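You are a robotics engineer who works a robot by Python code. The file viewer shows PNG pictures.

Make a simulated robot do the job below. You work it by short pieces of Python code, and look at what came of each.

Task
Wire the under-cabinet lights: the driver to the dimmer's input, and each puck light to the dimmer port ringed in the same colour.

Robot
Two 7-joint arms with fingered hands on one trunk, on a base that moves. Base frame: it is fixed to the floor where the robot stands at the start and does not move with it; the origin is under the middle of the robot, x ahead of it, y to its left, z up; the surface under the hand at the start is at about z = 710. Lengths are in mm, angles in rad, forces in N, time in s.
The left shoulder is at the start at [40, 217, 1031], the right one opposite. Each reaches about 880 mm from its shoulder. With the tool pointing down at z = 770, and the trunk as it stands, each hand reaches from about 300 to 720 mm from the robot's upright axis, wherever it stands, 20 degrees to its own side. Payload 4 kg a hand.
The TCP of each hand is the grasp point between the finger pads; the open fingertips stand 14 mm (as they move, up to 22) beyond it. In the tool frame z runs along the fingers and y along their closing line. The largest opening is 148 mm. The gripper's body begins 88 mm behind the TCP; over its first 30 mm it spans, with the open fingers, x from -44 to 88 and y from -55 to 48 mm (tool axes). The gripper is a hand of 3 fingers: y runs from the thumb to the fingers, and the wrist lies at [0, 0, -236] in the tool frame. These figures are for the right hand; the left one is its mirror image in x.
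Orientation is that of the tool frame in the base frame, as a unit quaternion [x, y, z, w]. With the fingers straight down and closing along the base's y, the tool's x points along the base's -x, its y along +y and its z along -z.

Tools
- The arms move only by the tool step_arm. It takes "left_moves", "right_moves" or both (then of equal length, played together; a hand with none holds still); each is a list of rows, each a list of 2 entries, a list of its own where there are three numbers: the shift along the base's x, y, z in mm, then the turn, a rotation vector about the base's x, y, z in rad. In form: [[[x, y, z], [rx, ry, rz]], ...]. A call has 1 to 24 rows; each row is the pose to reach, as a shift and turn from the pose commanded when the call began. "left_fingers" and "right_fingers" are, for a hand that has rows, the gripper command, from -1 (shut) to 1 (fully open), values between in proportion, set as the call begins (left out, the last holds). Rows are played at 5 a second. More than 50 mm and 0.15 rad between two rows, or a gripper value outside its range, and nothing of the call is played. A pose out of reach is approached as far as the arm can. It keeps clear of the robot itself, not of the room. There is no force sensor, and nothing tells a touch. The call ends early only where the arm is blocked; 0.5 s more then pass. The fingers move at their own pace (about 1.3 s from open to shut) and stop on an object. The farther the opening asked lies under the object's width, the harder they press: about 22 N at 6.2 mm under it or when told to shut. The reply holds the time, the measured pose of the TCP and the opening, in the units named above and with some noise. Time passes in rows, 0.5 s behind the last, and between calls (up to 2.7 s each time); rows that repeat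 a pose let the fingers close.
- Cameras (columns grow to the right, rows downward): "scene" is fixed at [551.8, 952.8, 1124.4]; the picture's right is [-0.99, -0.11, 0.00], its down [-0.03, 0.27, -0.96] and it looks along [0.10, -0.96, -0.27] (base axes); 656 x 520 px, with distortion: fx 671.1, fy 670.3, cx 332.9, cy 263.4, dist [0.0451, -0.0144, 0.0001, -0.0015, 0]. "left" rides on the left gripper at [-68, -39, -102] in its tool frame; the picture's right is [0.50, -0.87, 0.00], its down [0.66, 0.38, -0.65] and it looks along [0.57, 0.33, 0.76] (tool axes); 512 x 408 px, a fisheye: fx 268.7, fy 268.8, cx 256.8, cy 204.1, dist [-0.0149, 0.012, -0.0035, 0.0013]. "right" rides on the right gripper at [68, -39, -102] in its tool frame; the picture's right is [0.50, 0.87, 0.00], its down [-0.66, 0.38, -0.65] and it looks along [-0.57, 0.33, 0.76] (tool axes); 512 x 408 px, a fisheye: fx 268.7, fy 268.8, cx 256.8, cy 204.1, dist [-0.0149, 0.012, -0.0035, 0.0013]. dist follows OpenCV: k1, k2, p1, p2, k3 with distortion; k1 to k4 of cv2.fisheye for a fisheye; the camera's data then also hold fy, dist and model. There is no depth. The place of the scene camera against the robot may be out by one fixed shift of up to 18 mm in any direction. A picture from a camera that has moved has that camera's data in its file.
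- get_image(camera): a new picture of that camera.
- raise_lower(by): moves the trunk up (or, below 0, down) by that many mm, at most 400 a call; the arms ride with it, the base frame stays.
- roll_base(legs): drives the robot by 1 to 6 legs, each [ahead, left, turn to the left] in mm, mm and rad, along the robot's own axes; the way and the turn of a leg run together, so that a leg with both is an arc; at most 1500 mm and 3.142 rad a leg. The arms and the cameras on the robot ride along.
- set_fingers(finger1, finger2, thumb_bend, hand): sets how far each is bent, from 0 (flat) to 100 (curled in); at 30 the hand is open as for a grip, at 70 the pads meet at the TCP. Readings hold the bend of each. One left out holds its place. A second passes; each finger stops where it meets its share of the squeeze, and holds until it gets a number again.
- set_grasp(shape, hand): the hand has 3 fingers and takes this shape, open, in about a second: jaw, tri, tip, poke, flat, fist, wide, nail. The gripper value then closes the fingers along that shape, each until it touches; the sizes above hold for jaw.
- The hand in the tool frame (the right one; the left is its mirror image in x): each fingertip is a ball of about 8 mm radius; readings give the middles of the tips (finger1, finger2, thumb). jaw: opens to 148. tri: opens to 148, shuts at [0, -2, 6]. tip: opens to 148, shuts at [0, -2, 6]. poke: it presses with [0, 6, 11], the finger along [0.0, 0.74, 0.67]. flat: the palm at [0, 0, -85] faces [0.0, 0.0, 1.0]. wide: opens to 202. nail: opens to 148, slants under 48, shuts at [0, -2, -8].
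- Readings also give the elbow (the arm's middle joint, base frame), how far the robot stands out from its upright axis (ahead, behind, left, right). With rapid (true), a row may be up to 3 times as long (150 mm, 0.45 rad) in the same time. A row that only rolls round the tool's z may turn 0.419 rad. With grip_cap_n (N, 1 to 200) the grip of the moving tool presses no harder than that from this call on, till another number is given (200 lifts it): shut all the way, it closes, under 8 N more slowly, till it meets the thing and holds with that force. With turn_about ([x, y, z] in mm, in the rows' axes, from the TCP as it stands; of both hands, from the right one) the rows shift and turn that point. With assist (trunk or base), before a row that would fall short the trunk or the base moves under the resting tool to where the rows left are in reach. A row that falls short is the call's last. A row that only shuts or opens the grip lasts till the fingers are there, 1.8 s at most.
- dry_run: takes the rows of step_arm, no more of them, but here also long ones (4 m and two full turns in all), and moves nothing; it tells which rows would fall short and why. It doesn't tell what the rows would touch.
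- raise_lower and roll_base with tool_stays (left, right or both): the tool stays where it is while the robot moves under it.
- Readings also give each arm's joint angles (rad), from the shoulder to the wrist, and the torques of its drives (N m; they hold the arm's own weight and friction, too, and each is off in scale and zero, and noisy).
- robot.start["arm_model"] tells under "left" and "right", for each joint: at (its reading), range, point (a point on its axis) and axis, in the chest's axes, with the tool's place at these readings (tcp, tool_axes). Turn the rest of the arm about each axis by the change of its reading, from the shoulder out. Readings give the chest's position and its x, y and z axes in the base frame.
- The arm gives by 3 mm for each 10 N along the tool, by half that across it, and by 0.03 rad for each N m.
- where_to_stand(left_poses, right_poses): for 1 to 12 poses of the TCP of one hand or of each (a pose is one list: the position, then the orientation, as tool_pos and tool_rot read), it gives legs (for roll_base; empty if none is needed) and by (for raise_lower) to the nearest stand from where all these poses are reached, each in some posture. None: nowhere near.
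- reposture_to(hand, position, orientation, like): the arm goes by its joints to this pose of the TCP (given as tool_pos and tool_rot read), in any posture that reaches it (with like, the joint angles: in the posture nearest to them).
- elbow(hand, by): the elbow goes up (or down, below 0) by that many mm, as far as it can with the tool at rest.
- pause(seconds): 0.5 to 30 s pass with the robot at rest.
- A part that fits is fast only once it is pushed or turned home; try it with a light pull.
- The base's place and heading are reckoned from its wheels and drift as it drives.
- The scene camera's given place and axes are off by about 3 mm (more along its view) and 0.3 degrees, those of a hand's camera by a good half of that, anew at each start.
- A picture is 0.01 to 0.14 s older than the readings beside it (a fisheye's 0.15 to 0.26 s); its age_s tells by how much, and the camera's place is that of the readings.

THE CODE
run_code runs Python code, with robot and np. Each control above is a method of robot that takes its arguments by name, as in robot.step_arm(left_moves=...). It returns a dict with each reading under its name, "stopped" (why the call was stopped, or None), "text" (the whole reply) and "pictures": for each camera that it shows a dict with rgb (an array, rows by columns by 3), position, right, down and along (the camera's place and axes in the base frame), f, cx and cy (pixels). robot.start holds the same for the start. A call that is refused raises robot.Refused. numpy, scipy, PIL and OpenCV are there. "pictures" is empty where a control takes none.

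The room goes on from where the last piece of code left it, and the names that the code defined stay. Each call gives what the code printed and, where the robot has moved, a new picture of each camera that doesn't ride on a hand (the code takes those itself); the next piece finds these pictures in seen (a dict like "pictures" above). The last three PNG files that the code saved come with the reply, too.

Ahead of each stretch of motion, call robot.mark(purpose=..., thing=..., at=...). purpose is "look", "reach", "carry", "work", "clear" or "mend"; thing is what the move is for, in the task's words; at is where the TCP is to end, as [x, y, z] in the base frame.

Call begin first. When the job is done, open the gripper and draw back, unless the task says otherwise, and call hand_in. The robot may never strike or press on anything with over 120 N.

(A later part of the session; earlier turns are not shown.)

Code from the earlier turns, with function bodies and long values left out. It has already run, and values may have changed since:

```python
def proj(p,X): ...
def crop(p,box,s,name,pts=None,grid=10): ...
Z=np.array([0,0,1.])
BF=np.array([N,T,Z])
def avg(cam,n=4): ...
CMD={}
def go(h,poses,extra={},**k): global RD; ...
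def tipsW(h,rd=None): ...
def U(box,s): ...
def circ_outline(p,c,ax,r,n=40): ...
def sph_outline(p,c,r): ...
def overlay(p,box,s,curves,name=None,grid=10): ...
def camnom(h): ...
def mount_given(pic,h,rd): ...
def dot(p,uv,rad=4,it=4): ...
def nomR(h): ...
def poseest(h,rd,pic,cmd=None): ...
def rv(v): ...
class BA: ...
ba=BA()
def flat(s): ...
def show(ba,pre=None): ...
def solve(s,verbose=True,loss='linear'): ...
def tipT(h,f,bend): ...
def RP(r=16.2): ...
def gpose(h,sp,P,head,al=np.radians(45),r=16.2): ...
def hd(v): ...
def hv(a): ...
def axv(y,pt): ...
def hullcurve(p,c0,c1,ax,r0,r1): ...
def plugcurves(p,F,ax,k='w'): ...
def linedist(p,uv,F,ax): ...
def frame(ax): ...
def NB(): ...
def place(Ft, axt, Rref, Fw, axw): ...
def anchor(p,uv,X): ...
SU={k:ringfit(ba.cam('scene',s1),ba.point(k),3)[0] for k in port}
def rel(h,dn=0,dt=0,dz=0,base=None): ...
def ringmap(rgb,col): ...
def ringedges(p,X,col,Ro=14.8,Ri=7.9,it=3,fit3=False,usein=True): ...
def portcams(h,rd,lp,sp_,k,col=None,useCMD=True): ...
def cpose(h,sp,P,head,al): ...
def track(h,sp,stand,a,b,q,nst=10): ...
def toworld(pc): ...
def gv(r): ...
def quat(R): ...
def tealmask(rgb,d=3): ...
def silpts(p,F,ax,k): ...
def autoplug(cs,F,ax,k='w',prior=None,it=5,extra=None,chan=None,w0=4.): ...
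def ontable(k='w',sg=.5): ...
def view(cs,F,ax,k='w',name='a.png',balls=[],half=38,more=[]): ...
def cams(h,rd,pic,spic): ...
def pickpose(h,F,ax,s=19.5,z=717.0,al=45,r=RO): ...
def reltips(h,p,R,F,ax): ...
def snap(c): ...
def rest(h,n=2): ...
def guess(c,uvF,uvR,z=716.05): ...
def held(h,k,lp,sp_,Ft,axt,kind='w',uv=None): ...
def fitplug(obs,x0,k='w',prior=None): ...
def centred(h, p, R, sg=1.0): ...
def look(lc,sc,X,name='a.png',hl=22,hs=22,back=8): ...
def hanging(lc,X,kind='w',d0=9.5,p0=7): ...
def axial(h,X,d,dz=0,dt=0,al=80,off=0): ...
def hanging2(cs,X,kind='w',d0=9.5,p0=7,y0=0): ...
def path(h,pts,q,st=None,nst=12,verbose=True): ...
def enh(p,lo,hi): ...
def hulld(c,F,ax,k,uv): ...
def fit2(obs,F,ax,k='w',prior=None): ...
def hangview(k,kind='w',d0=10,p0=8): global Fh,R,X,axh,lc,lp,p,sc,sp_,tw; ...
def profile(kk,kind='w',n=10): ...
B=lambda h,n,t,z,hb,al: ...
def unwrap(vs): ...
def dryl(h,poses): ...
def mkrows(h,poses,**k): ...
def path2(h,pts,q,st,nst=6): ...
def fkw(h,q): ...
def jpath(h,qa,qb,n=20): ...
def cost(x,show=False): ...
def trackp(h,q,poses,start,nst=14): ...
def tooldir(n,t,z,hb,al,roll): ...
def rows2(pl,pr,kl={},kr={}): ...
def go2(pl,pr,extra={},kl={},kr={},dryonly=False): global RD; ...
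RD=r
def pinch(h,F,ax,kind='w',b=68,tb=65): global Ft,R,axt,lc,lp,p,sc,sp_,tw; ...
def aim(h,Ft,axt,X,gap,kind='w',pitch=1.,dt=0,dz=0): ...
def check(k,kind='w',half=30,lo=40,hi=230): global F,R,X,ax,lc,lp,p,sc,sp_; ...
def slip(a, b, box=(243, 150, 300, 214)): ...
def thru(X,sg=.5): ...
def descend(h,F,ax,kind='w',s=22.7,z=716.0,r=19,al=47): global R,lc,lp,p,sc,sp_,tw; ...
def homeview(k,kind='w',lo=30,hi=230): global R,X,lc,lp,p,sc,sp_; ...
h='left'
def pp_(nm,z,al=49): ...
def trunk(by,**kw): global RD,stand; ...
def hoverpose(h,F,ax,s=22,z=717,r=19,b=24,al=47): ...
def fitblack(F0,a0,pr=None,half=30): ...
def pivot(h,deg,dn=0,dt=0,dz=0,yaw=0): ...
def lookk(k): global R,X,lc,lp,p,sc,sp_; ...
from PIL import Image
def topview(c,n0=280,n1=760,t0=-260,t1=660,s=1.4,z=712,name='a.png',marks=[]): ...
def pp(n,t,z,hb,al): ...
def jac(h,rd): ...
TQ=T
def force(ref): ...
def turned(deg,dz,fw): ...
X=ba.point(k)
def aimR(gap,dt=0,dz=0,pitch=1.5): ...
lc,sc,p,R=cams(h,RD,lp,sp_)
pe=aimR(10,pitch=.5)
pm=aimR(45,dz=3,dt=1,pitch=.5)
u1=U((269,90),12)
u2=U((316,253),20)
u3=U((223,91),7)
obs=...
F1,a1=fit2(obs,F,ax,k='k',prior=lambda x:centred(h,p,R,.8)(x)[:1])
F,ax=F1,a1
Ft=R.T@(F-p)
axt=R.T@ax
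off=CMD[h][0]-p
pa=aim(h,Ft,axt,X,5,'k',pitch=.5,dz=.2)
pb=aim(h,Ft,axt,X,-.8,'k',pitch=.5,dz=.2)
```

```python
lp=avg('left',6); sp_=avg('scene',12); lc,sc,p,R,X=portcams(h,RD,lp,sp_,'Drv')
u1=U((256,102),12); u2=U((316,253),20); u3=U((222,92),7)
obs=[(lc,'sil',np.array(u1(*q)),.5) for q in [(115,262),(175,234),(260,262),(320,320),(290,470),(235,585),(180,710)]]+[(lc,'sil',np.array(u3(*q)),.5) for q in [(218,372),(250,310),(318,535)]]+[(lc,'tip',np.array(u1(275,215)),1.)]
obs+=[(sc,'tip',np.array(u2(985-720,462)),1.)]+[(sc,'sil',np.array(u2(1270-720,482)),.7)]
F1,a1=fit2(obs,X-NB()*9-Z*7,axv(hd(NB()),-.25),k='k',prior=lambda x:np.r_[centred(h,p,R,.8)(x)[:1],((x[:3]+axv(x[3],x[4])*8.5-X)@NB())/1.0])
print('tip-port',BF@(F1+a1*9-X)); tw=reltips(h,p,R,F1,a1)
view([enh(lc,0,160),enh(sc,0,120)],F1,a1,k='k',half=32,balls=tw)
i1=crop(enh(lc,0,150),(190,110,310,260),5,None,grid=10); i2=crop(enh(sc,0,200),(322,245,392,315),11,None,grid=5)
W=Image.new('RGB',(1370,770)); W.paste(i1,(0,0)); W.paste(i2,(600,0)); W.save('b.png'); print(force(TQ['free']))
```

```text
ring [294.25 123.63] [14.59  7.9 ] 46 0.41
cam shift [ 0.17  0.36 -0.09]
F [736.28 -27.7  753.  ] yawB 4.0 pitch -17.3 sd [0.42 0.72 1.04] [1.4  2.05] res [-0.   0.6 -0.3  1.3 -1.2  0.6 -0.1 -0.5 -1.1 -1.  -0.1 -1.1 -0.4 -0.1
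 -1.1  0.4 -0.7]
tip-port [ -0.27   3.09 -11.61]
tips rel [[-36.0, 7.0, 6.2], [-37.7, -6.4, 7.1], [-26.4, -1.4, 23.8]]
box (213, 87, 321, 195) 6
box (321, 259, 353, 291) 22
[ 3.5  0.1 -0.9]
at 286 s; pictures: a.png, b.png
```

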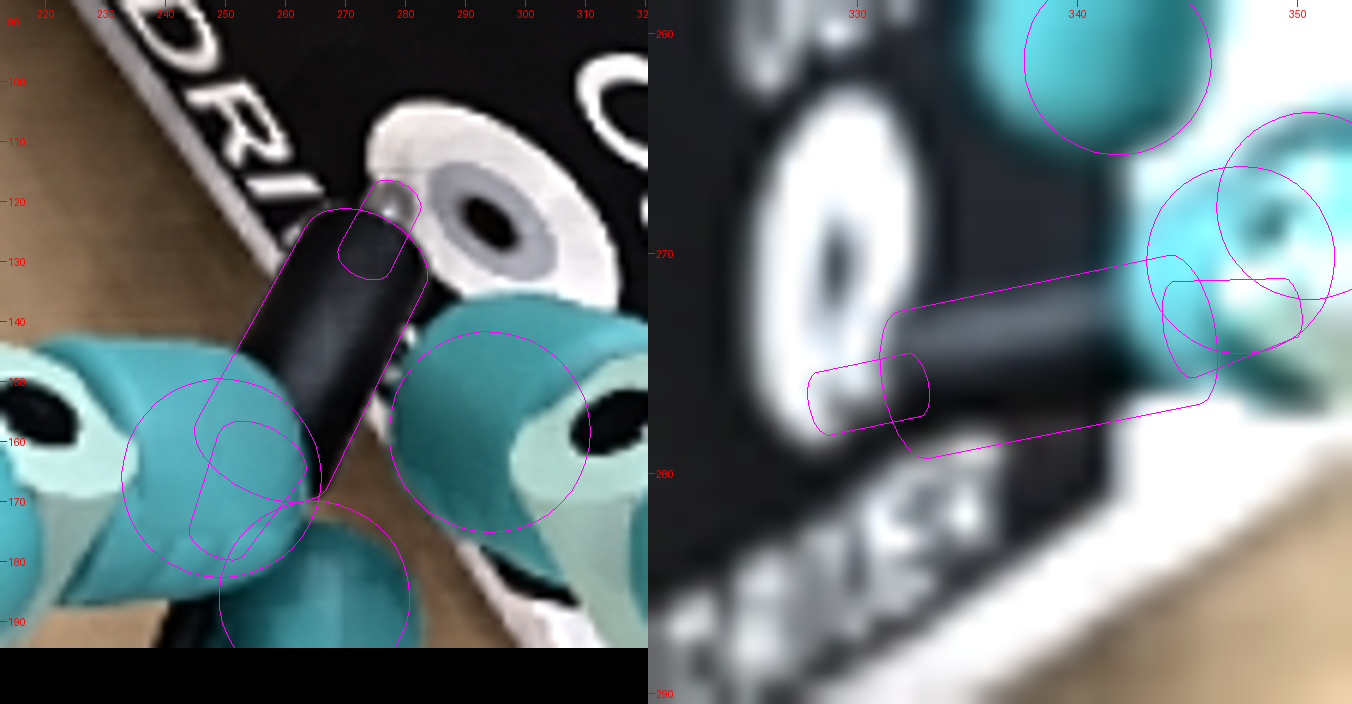

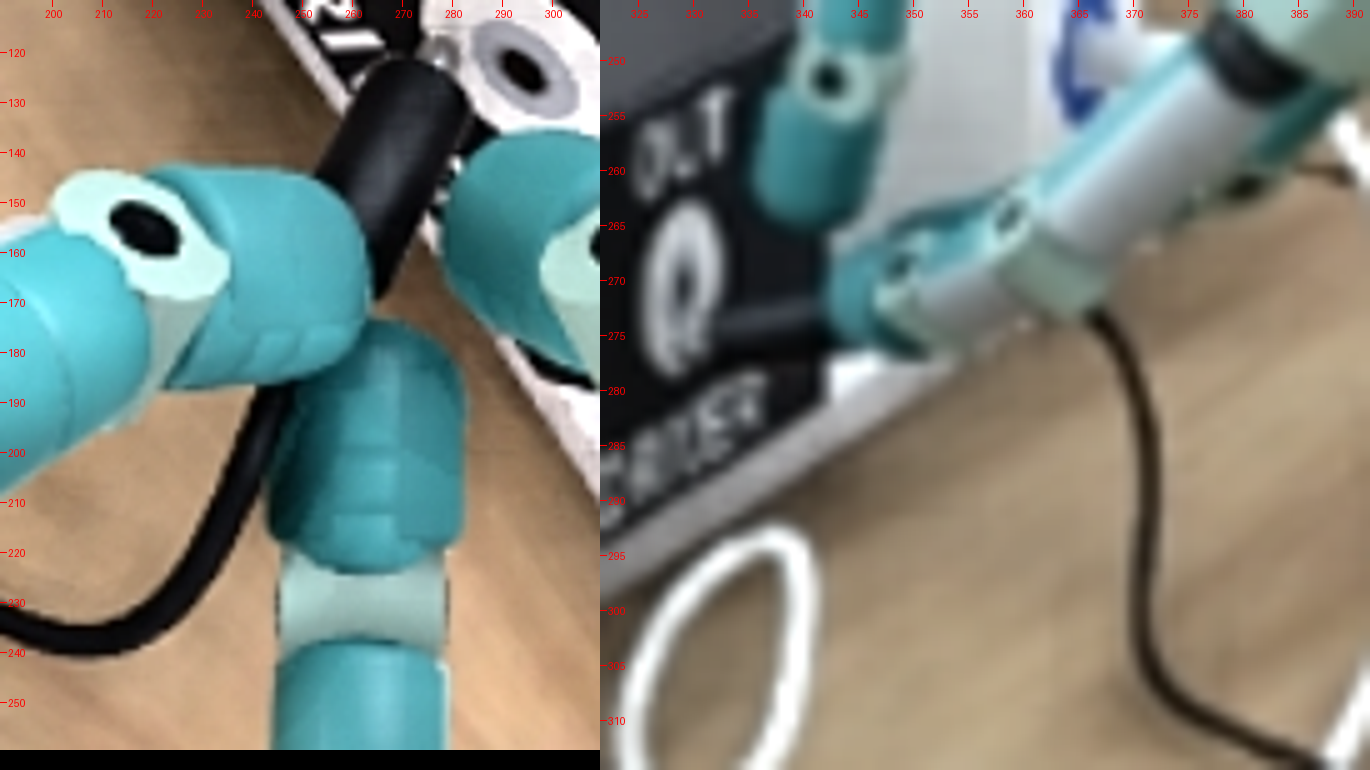

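```python
robot.mark(purpose='mend',thing='black lead plug, eased off the driver face to aim again',at=[float(v) for v in rel(h,-8,0,-2)[0]])
go(h,[rel(h,-8,0,-2)],vmax=3.5)
lp,sp_=rest(h); lp=avg('left',4); sp_=avg('scene',10); lc,sc,p,R,X=portcams(h,RD,lp,sp_,'Drv'); print(RD[h+'_fingertips'],force(TQ['free']))
i1=crop(enh(lc,0,150),(200,90,320,230),5,None,grid=10); i2=crop(enh(sc,0,160),(322,250,372,300),15,None,grid=5)
W=Image.new('RGB',(1350,750)); W.paste(i1,(0,0)); W.paste(i2,(600,0)); W.save('b.png')
```

```text
left stopped None pos [ 643.8 -256.8  770. ] err(n,t,z) [ 0.01  0.43 -1.02] roterr [5.3  0.85 4.14] q [1.306, -0.171, -1.606, 1.014, 1.018, -1.44, -1.368] bend [71.0, 71.0, 63.0]
ring [302.16 118.37] [14.78  7.9 ] 54 0.19
cam shift [1.39 0.12 1.07]
[[-6.5, 0.9, 4.3], [5.9, 0.2, 4.1], [0.0, -20.7, 5.2]] [-1.2  0.7  0.1]
at 287 s; pictures: scene, b.png
```

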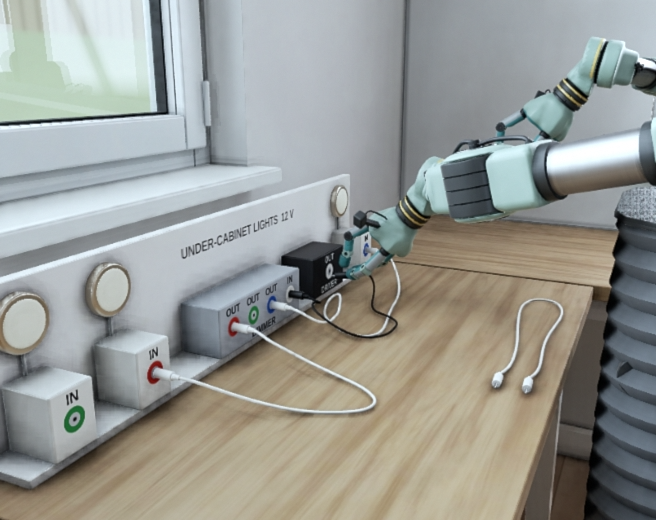

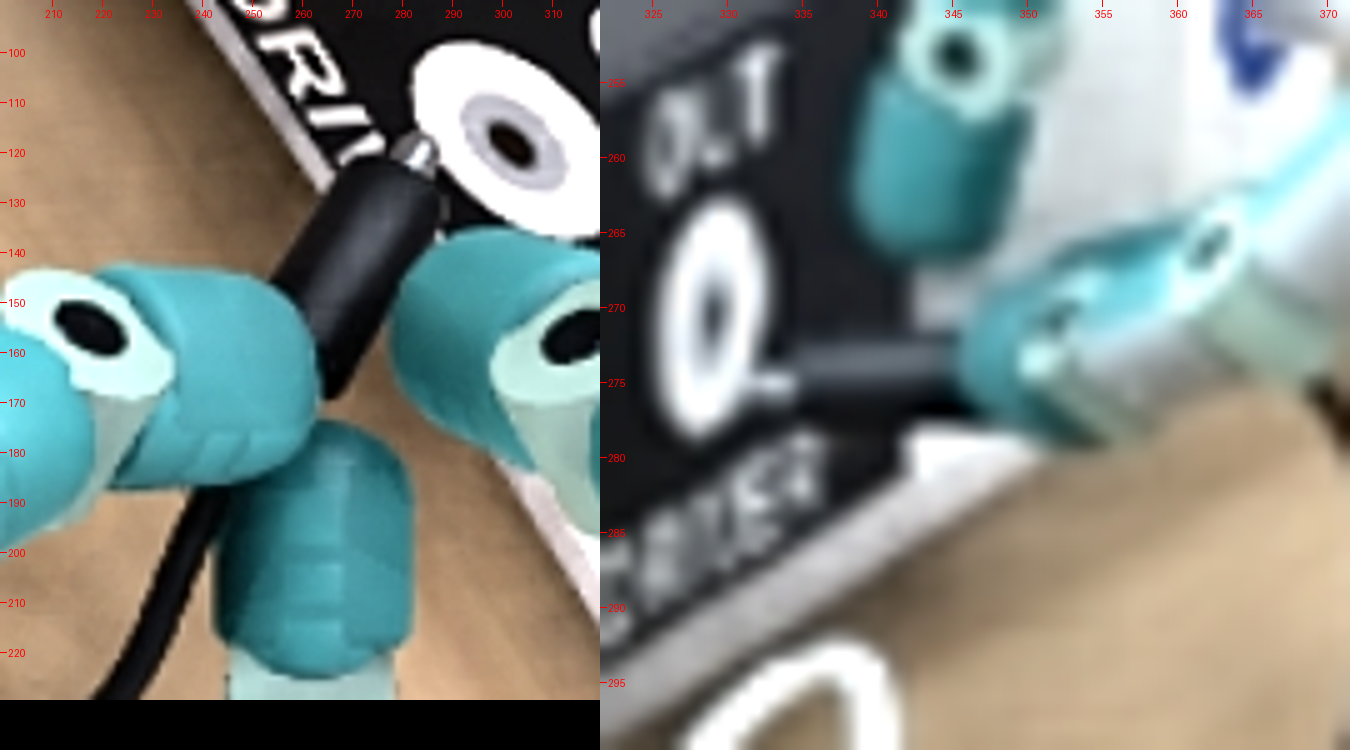

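```python
u1=U((200,90),5); u2=U((322,250),15)
obs=[(lc,'sil',np.array(u1(*q)),.5) for q in [(270,280),(305,225),(345,168),(372,156),(440,205),(392,310),(348,385),(330,400)]]+[(lc,'axis',np.array(u1(420,148)),.7)]
obs+=[(sc,'axis',np.array(u2(770-600,385)),.6)]+[(sc,'sil',np.array(u2(q[0]-600,q[1])),.5) for q in [(915,428),(960,426),(925,330),(955,328)]]
F1,a1=fit2(obs,X-NB()*14-Z*7,axv(hd(NB()),-.2),k='k',prior=lambda x:np.r_[centred(h,p,R,.8)(x)[:1]])
print('tip-port',BF@(F1+a1*9-X)); tw=reltips(h,p,R,F1,a1)
view([enh(lc,0,160),enh(sc,0,140)],F1,a1,k='k',half=30,balls=tw,more=[[X-NB()*s_ for s_ in range(0,70,5)]]); print(BF@(p-CMD[h][0]))
```

```text
F [731.17 -27.38 754.48] yawB 2.9 pitch -12.8 sd [0.34 0.51 0.71] [1.15 1.76] res [ 0.6 -1.2 -0.2  0.2 -0.5  0.  -0.4  0.3  0.2 -0.4 -0.4 -0.  -0.5 -0.7
  0.3]
tip-port [-5.19  3.26 -9.44]
tips rel [[-36.9, 6.4, 5.5], [-37.6, -6.0, 5.9], [-24.5, -1.4, 22.6]]
box (219, 89, 321, 191) 7
box (324, 260, 354, 290) 23
[1.17 0.53 0.71]
at 287 s; pictures: a.png
```

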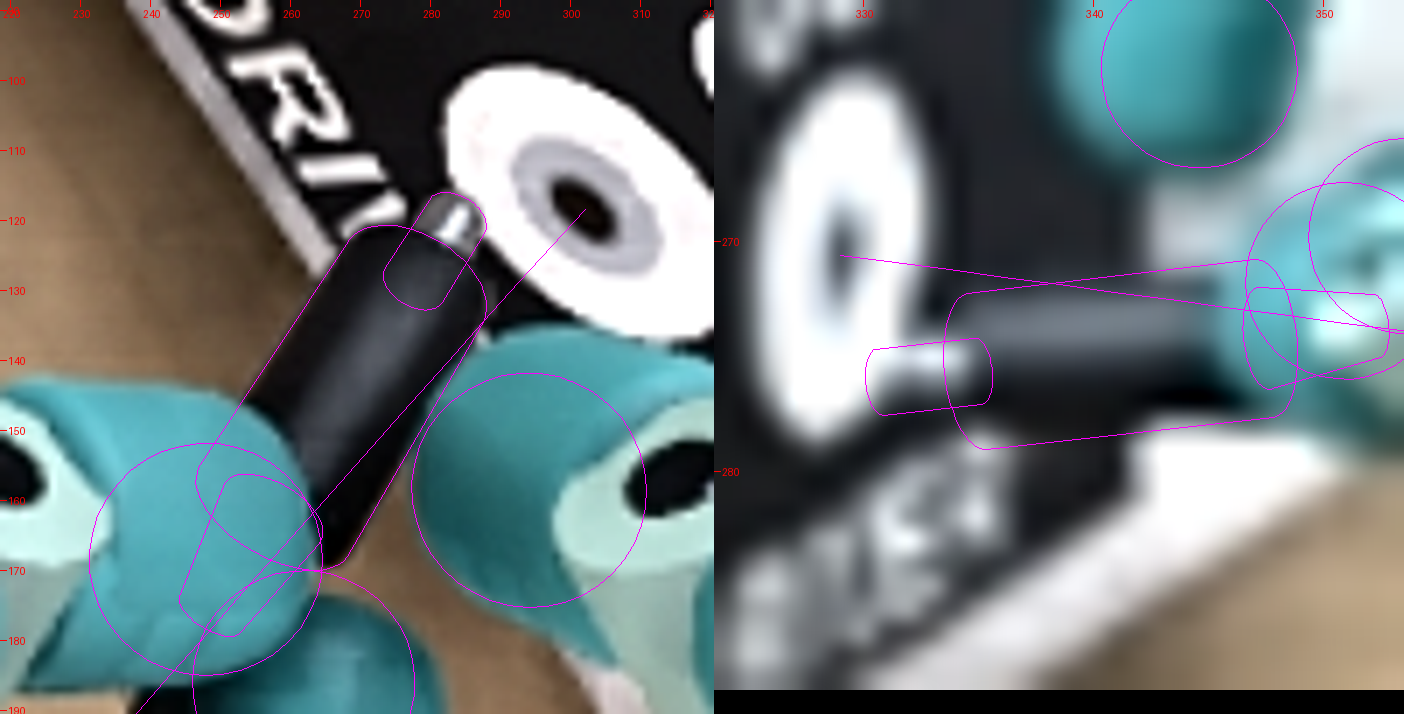

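```python
F,ax=F1,a1; Ft=R.T@(F-p); axt=R.T@ax; off=(CMD[h][0]-p)*.6
pb=aim(h,Ft,axt,X,3.5,'k',pitch=0.,dz=.3)
dryl(h,[pb,rel(h,26,4,0,base=pb)])
robot.mark(purpose='work',thing='black lead plug into the driver',at=[float(v) for v in pb[0]])
go(h,[(pb[0]+off,pb[1])],vmax=6,wmax=.08)
check('Drv','k',lo=0,hi=200); print(RD[h+'_fingertips'],RD[h+'_joint torques'], BF@(p-CMD[h][0]))
```

```text
every row is in reach
left stopped None pos [ 643.6 -257.1  770.6] err(n,t,z) [0.93 0.94 0.31] roterr [-1.56  2.81  1.17] q [1.258, -0.124, -1.698, 1.159, 0.724, -1.435, -1.18] bend [71.0, 71.0, 63.0]
ring [286.6  115.63] [14.51  7.9 ] 51 0.11
cam shift [-0.19 -0.02 -0.21]
tip-port [-3.9   0.09 -0.23]
box (219, 89, 321, 191) 7
box (324, 257, 354, 287) 23
b boxes [251  94] 12 [316 253] 20
[[-6.5, 0.9, 4.3], [5.9, 0.2, 4.1], [0.0, -20.7, 5.2]] [13.29, -1.82, 7.76, 1.12, -1.19, -0.23, 0.07] [ 0.31  0.4  -0.07]
at 288 s; pictures: scene, a.png, b.png
```

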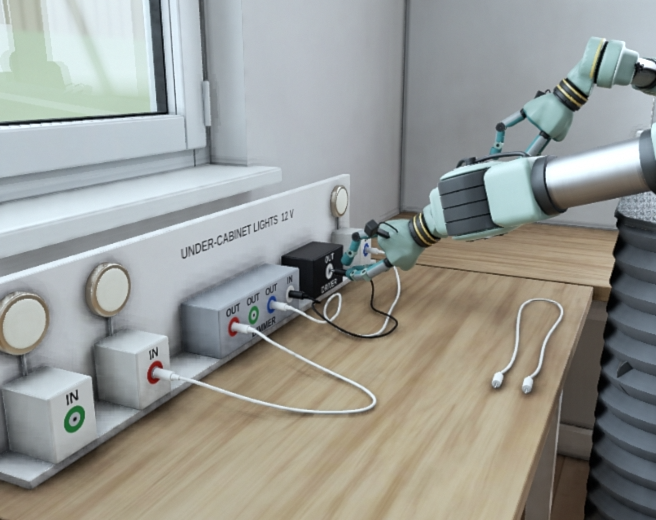

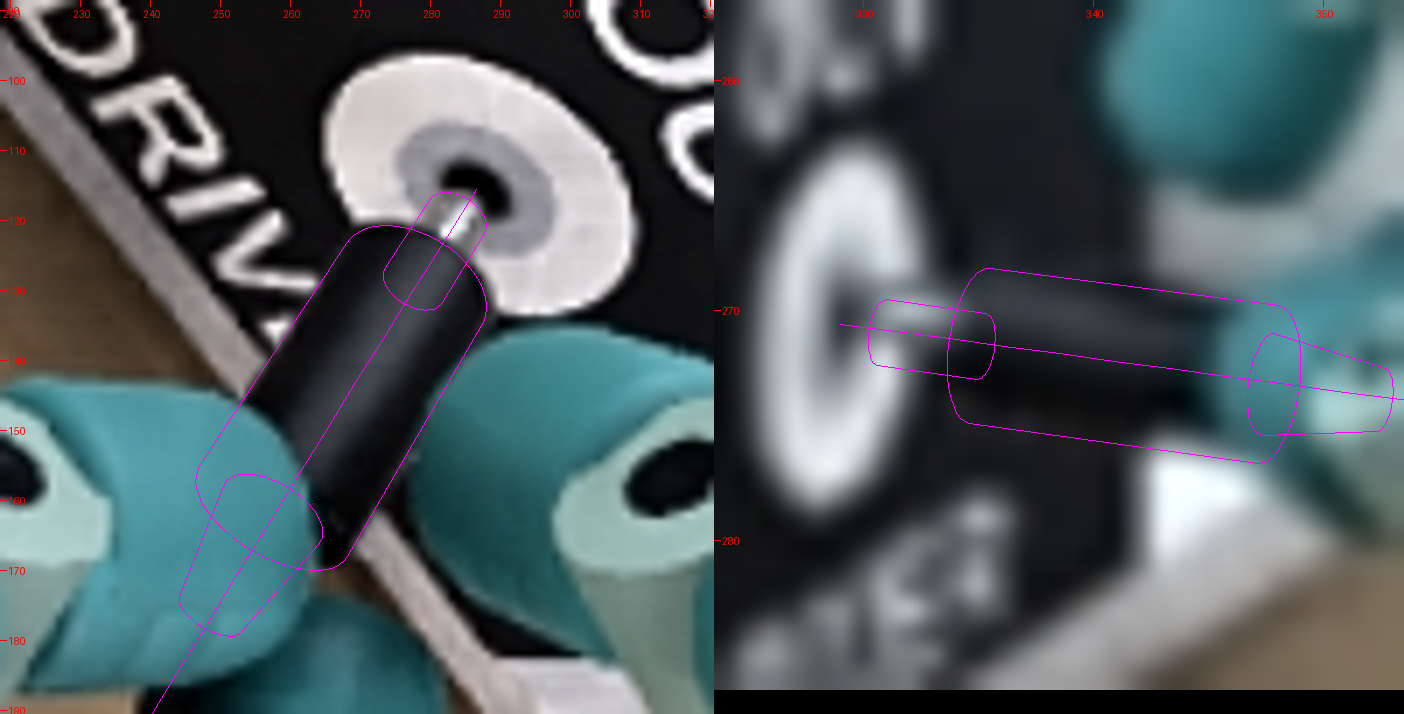

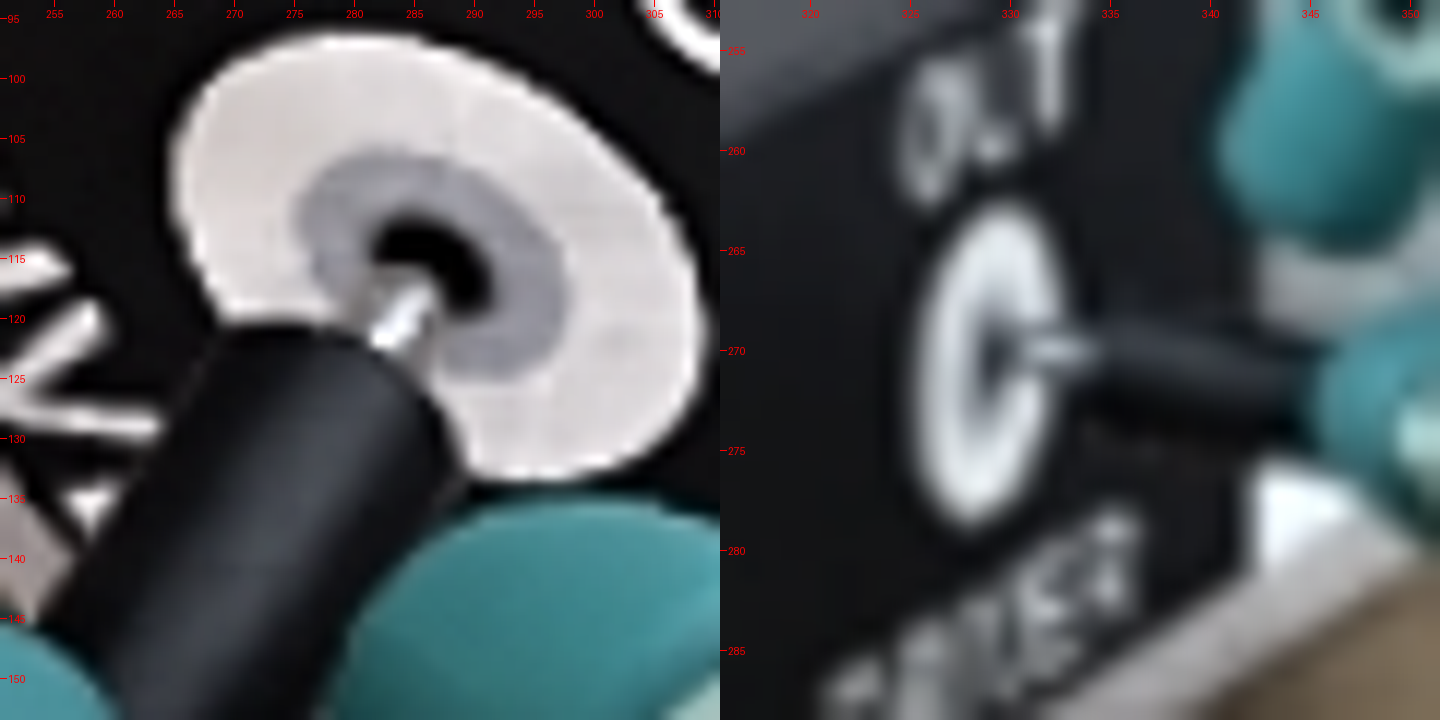

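```python
TQ['free']=RD[h+'_joint torques']
go(h,[rel(h,3.5,-.5,-.7),rel(h,9,-.4,-1.0)],vmax=3.5)
check('Drv','k',lo=0,hi=160); print(RD[h+'_fingertips'],force(TQ['free']), BF@(p-CMD[h][0])); print([(BF@(p+R@np.array(t_)-X)).round(1).tolist() for t_ in RD[h+'_fingertips']])
view([enh(lc,0,140),enh(sc,0,140)],X-NB()*6,NB(),k='k',half=28)
```

```text
left stopped None pos [ 647.6 -262.3  769.3] err(n,t,z) [-2.58 -2.27  0.01] roterr [-3.71  4.45  1.88] q [1.262, -0.138, -1.7, 1.115, 0.723, -1.395, -1.206] bend [71.0, 71.0, 63.0]
ring [281.62 119.86] [14.57  7.9 ] 46 0.08
cam shift [0.24 0.22 0.11]
tip-port [ 3.02 -1.99 -1.25]
box (219, 89, 321, 191) 7
box (322, 256, 352, 286) 23
b boxes [246  99] 12 [316 253] 20
[[-7.1, 1.7, 3.8], [6.8, 1.2, 4.2], [0.0, -20.7, 5.2]] [ 7.1 -2.8 -1.2] [-1.76 -1.28  0.02]
[[-43.7, 5.0, 4.0], [-44.1, -8.9, 3.9], [-30.4, -3.4, 21.5]]
box (221, 90, 317, 186) 7
box (322, 257, 350, 285) 25
at 290 s; pictures: scene, b.png, a.png
```

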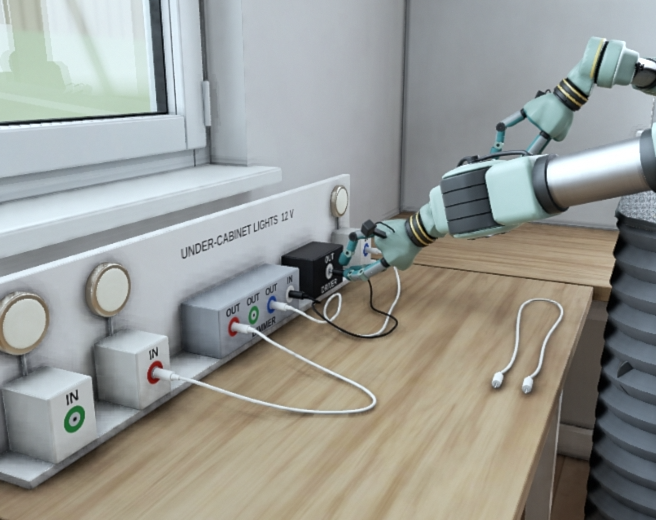

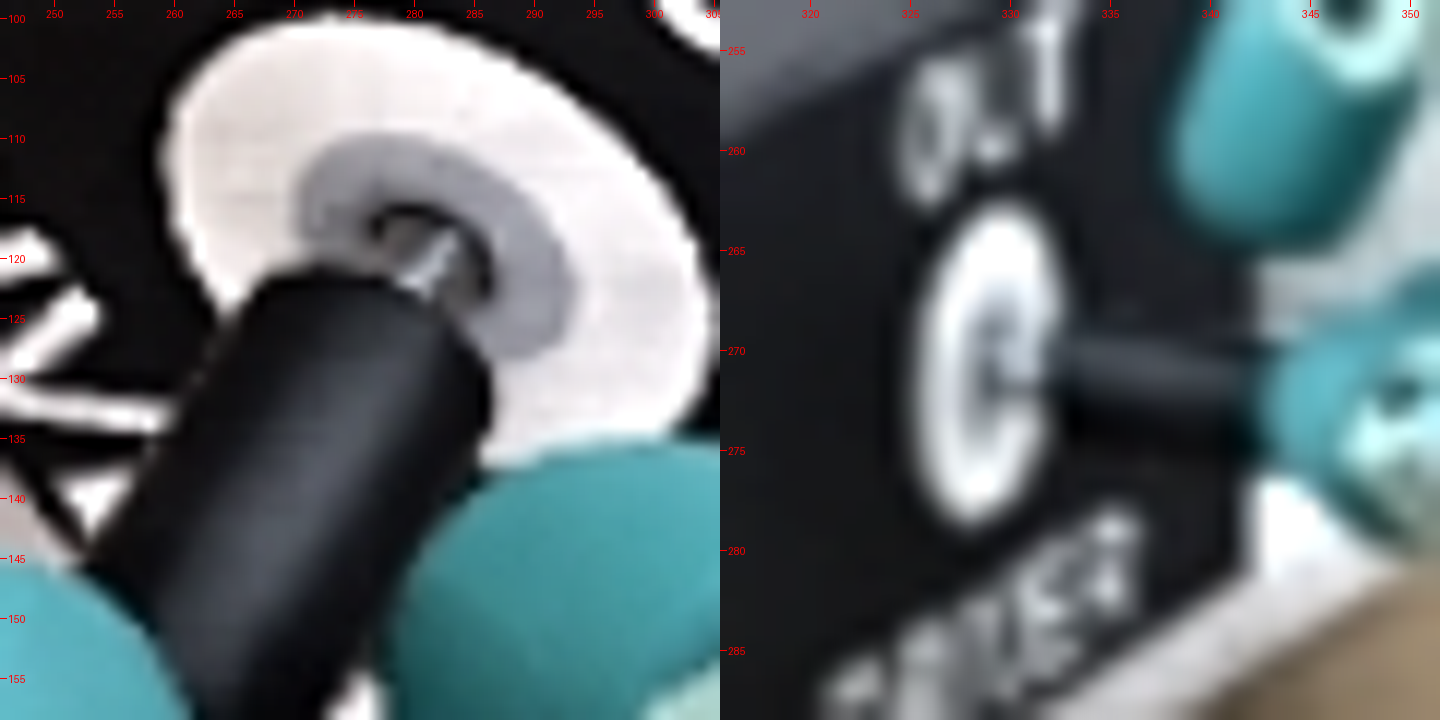

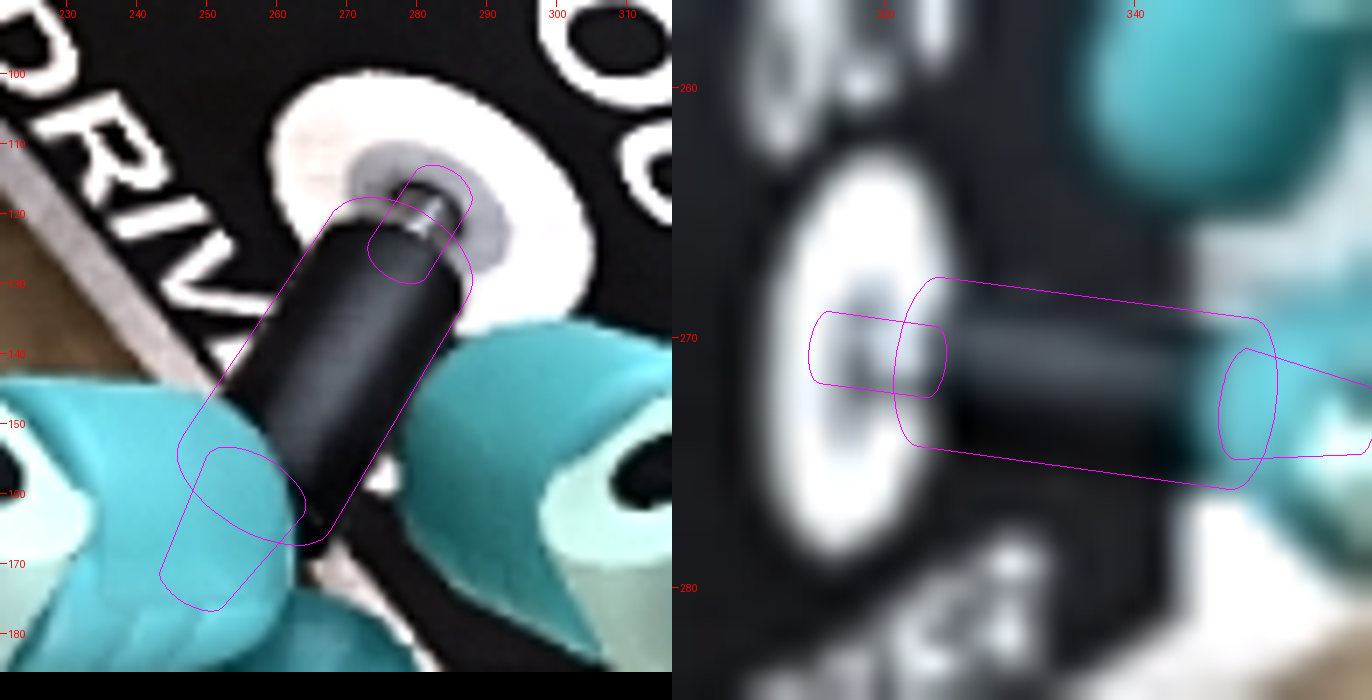

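```python
u1=U((246,99),12); u2=U((316,253),20); u3=U((221,90),7)
obs=[(lc,'sil',np.array(u1(*q)),.4) for q in [(90,545),(160,420),(225,318),(270,276),(320,265),(440,310),(492,400),(480,460),(328,712)]]+[(lc,'sil',np.array(u3(*q)),.5) for q in [(315,556)]]
obs+=[(sc,'sil',np.array(u2(q[0]-720,q[1])),.4) for q in [(1265,472),(1265,335)]]
F1,a1=fit2(obs,X-NB()*8,NB(),k='k',prior=thru(X,.4))
print('F-port',BF@(F1-X)); tw=reltips(h,p,R,F1,a1); print('rear pt off axis',BF@(F1-a1*32-X))
view([enh(lc,0,140),enh(sc,0,140)],F1,a1,k='k',half=28,more=[[X-NB()*s_ for s_ in range(0,70,5)]])
```

```text
F [737.11 -30.44 761.86] yawB 1.2 pitch 1.0 sd [0.37 0.33 0.31] [1.2  1.51] res [-1.   1.1  1.5 -0.4 -0.4  0.5 -0.2  1.5  0.7 -0.9  0.1 -0.3 -0.1 -0.2
  0.2]
F-port [-8.01 -0.24 -0.07]
tips rel [[-35.5, 5.9, 4.7], [-36.2, -7.9, 4.6], [-22.1, -2.7, 21.9]]
rear pt off axis [-40.    -0.88  -0.64]
box (220, 93, 316, 189) 7
box (323, 257, 351, 285) 25
at 290 s; pictures: a.png
```

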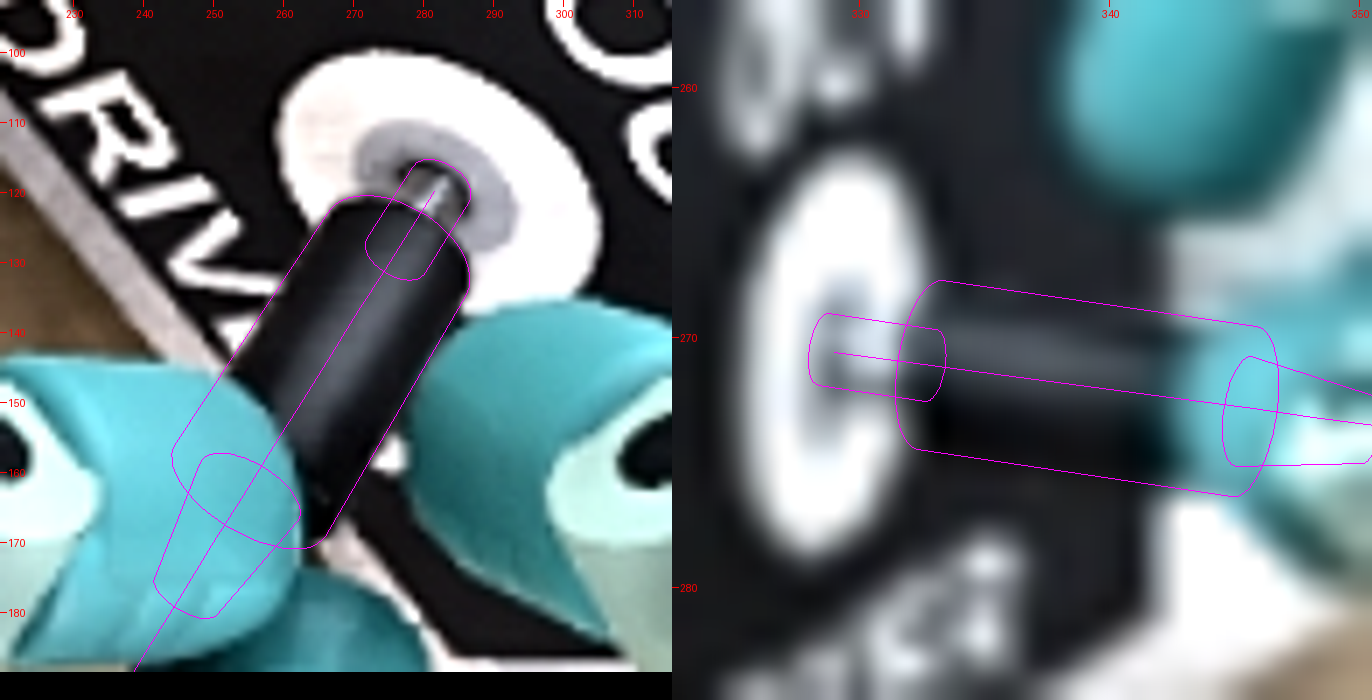

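```python
go(h,[rel(h,1.5,1.2,.6),rel(h,6,2.2,1.2)],vmax=3)
check('Drv','k',lo=0,hi=160); print(RD[h+'_fingertips'],force(TQ['free']), BF@(p-CMD[h][0])); print([(BF@(p+R@np.array(t_)-X)).round(1).tolist() for t_ in RD[h+'_fingertips']])
view([enh(lc,0,140),enh(sc,0,140)],X-NB()*6,NB(),k='k',half=28)
```

```text
left stopped None pos [ 653.9 -260.8  771.2] err(n,t,z) [-3.12 -0.99  0.71] roterr [-3.48  3.24 -1.09] q [1.267, -0.136, -1.698, 1.098, 0.726, -1.372, -1.225] bend [70.0, 69.0, 63.0]
ring [277.83 128.09] [14.52  7.9 ] 40 0.1
cam shift [-0.23 -0.67  0.23]
tip-port [7.59 0.19 0.67]
box (219, 89, 321, 191) 7
box (319, 255, 349, 285) 23
b boxes [242 107] 12 [316 253] 20
[[-5.9, 4.3, 5.8], [7.8, 3.8, 6.0], [0.0, -20.7, 5.2]] [ 8.5 -2.4 -1.8] [-3.17 -1.27  0.75]
[[-39.0, 6.1, 2.6], [-39.6, -7.6, 2.6], [-25.8, -1.2, 23.4]]
box (217, 99, 313, 195) 7
box (322, 257, 350, 285) 25
at 291 s; pictures: scene, b.png, a.png
```

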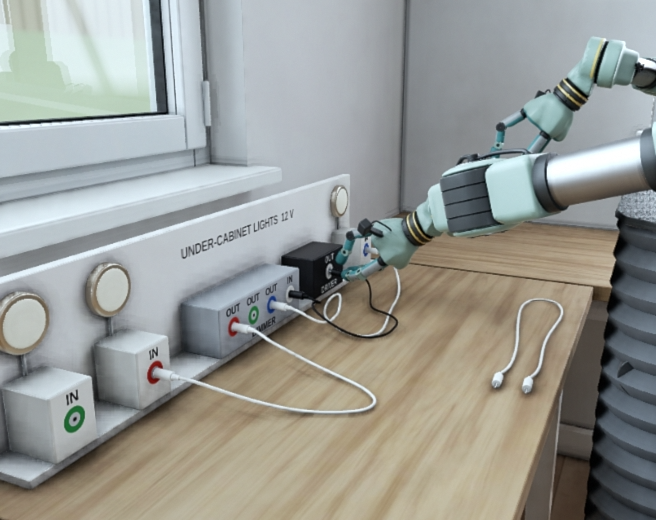

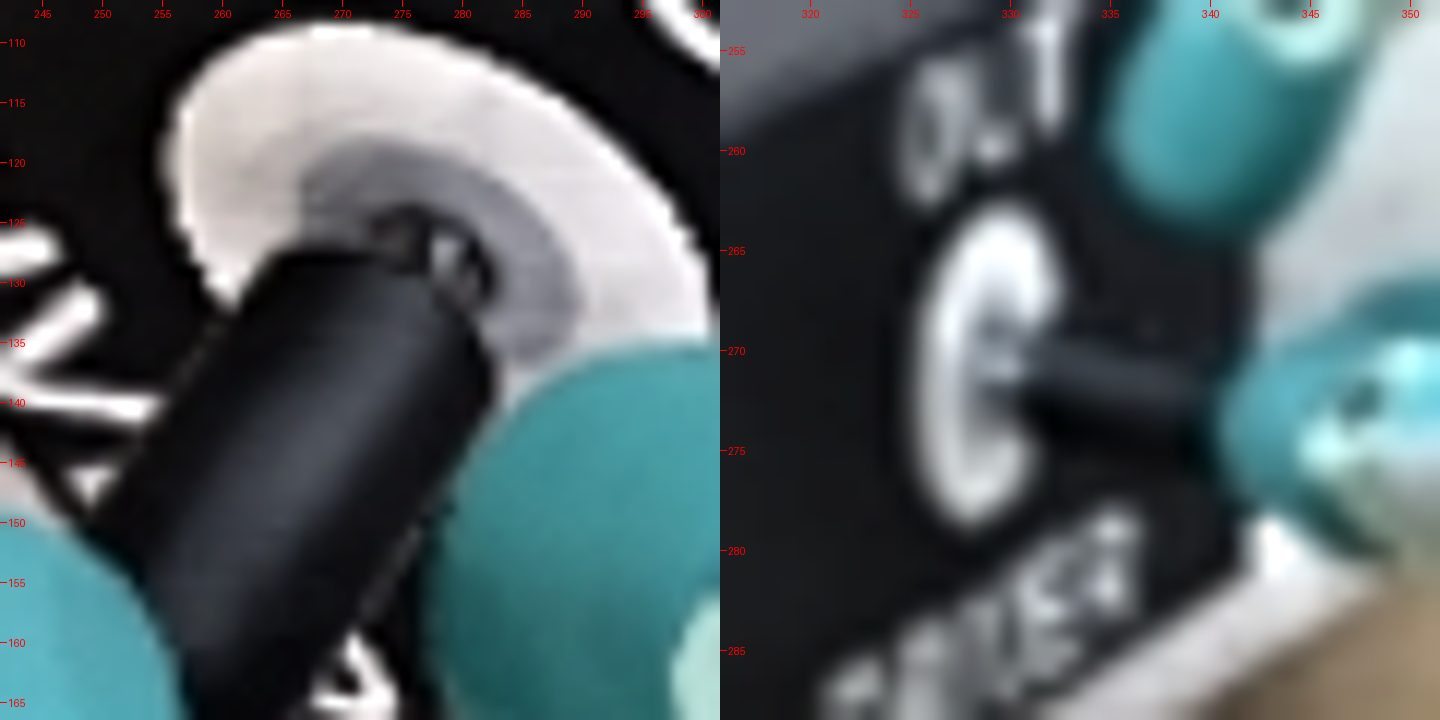

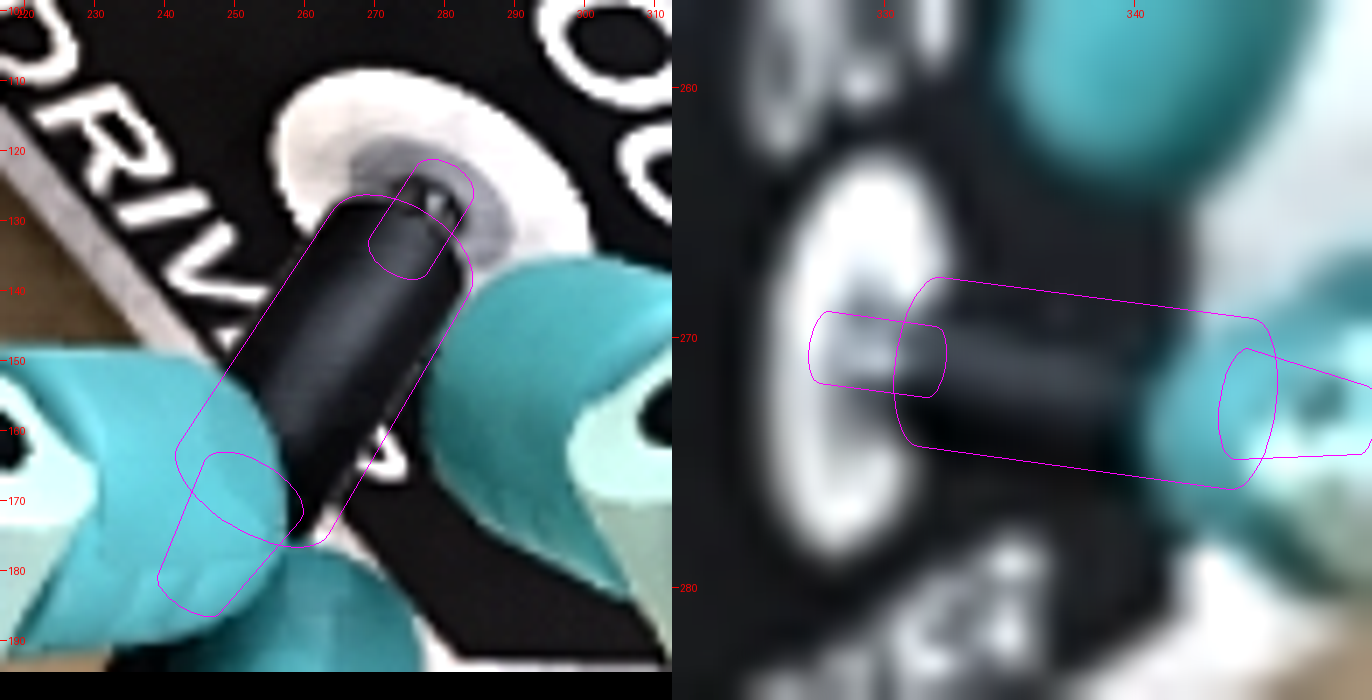

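```python
u1=U((242,107),12); u2=U((316,253),20); u3=U((217,99),7)
obs=[(lc,'sil',np.array(u1(*q)),.4) for q in [(92,515),(160,412),(238,302),(280,254),(335,248),(460,310),(497,390),(440,515),(355,632)]]+[(lc,'sil',np.array(u3(*q)),.5) for q in [(320,510),(300,542)]]
F1,a1=fit2(obs,X-NB()*6,NB(),k='k',prior=thru(X,.4))
print('F-port',BF@(F1-X)); tw=reltips(h,p,R,F1,a1); print('rear pt off axis',BF@(F1-a1*32-X))
view([enh(lc,0,140),enh(sc,10,90)],F1,a1,k='k',half=28,more=[[X-NB()*s_ for s_ in range(0,70,5)]])
# height of the body's highlight in the scene picture, now and when the plug was level
sc8=anchor(ba.cam('scene',avg('scene',16)),SU['Drv'],X); g=sc8['rgb'].astype(float).mean(2)
for x_ in (332,334,336,338,340):
    col=g[267:277,x_]; yy=np.arange(267,277); w_=np.clip(col-np.percentile(col,50),0,None)**2
    d_=[s_ for s_ in np.arange(0,40,.25)]; uv=proj(sc8,np.array([X-NB()*s_ for s_ in d_])); print(x_,round((w_@yy)/w_.sum()-np.interp(x_,uv[:,0],uv[:,1]),2),round(np.interp(x_,uv[:,0],d_),1))
```

```text
F [738.88 -30.36 761.58] yawB -0.2 pitch 3.9 sd [0.73 0.59 0.48] [2.68 4.01] res [-1.1  0.2  0.7  0.3 -0.4  0.4 -0.7  1.5  0.3 -1.  -0.6 -0.2 -0.4  0.2]
F-port [-6.24 -0.15 -0.35]
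tips rel [[-32.5, 6.1, 5.2], [-33.0, -7.6, 5.3], [-17.9, -1.1, 25.0]]
rear pt off axis [-38.17  -0.02  -2.55]
box (216, 99, 312, 195) 7
box (322, 258, 350, 286) 25
332 -3.56 6.3
334 -0.45 10.5
336 -0.14 14.7
338 -0.2 18.9
340 0.42 23.1
at 291 s; pictures: a.png
```

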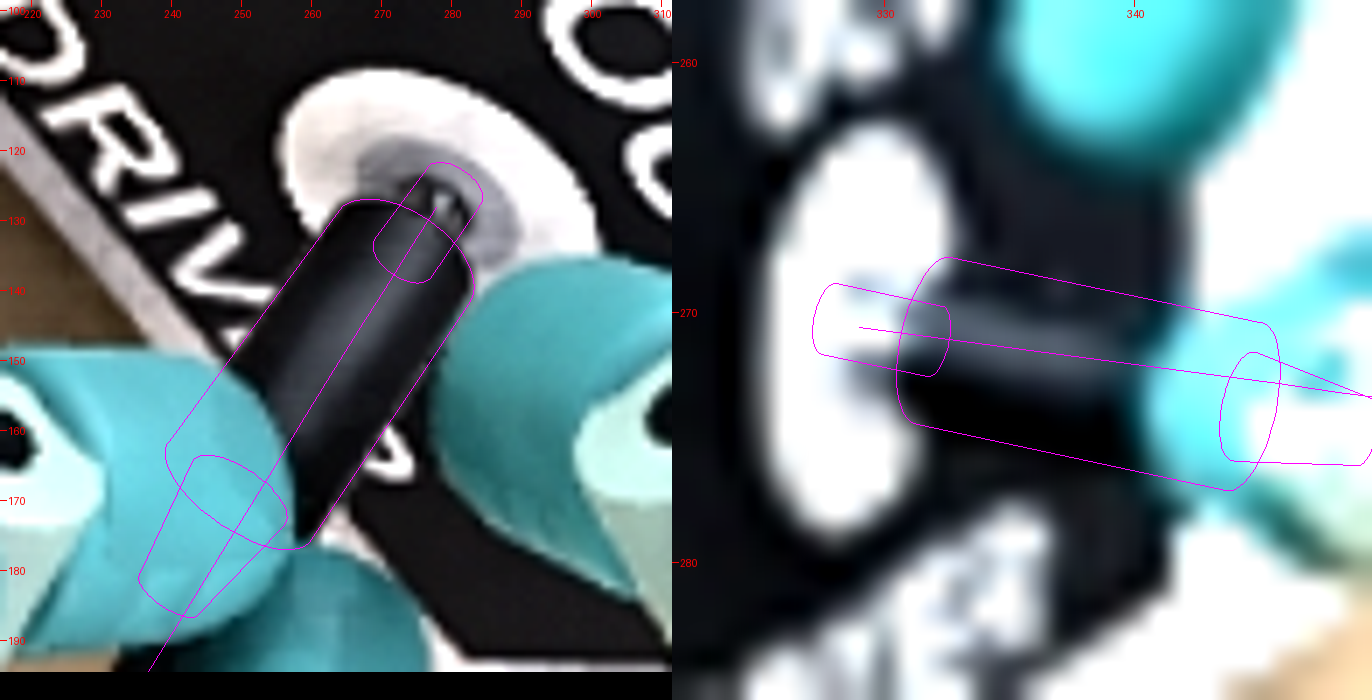

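```python
go(h,[rel(h,1,.3,2.2),rel(h,4.5,1.0,3.0)],vmax=2.5)
check('Drv','k',lo=0,hi=160); print(RD[h+'_fingertips'],force(TQ['free']), BF@(p-CMD[h][0])); print([(BF@(p+R@np.array(t_)-X)).round(1).tolist() for t_ in RD[h+'_fingertips']])
view([enh(lc,0,140),enh(sc,10,90)],X-NB()*4,NB(),k='k',half=28,more=[[X-NB()*s_ for s_ in range(0,70,5)]])
```

```text
left stopped None pos [ 654.6 -260.6  773.2] err(n,t,z) [-7.03 -1.58 -0.29] roterr [-1.09  9.28 -1.24] q [1.272, -0.136, -1.696, 1.089, 0.735, -1.363, -1.237] bend [70.0, 68.0, 63.0]
ring [275.19 130.85] [14.3  7.9] 38 0.1
cam shift [-1.26 -1.1  -0.46]
tip-port [9.42 0.52 1.92]
box (219, 89, 321, 191) 7
box (318, 255, 348, 285) 23
b boxes [239 110] 12 [316 253] 20
[[-4.4, 7.3, 5.9], [9.4, 5.5, 6.5], [0.0, -20.7, 5.2]] [16.2 -4.6 -2.1] [-5.81 -1.91 -0.85]
[[-38.9, 5.1, 1.4], [-38.4, -8.8, 2.3], [-23.9, -0.9, 24.8]]
box (216, 99, 312, 195) 7
box (321, 257, 349, 285) 25
at 292 s; pictures: scene, b.png, a.png
```

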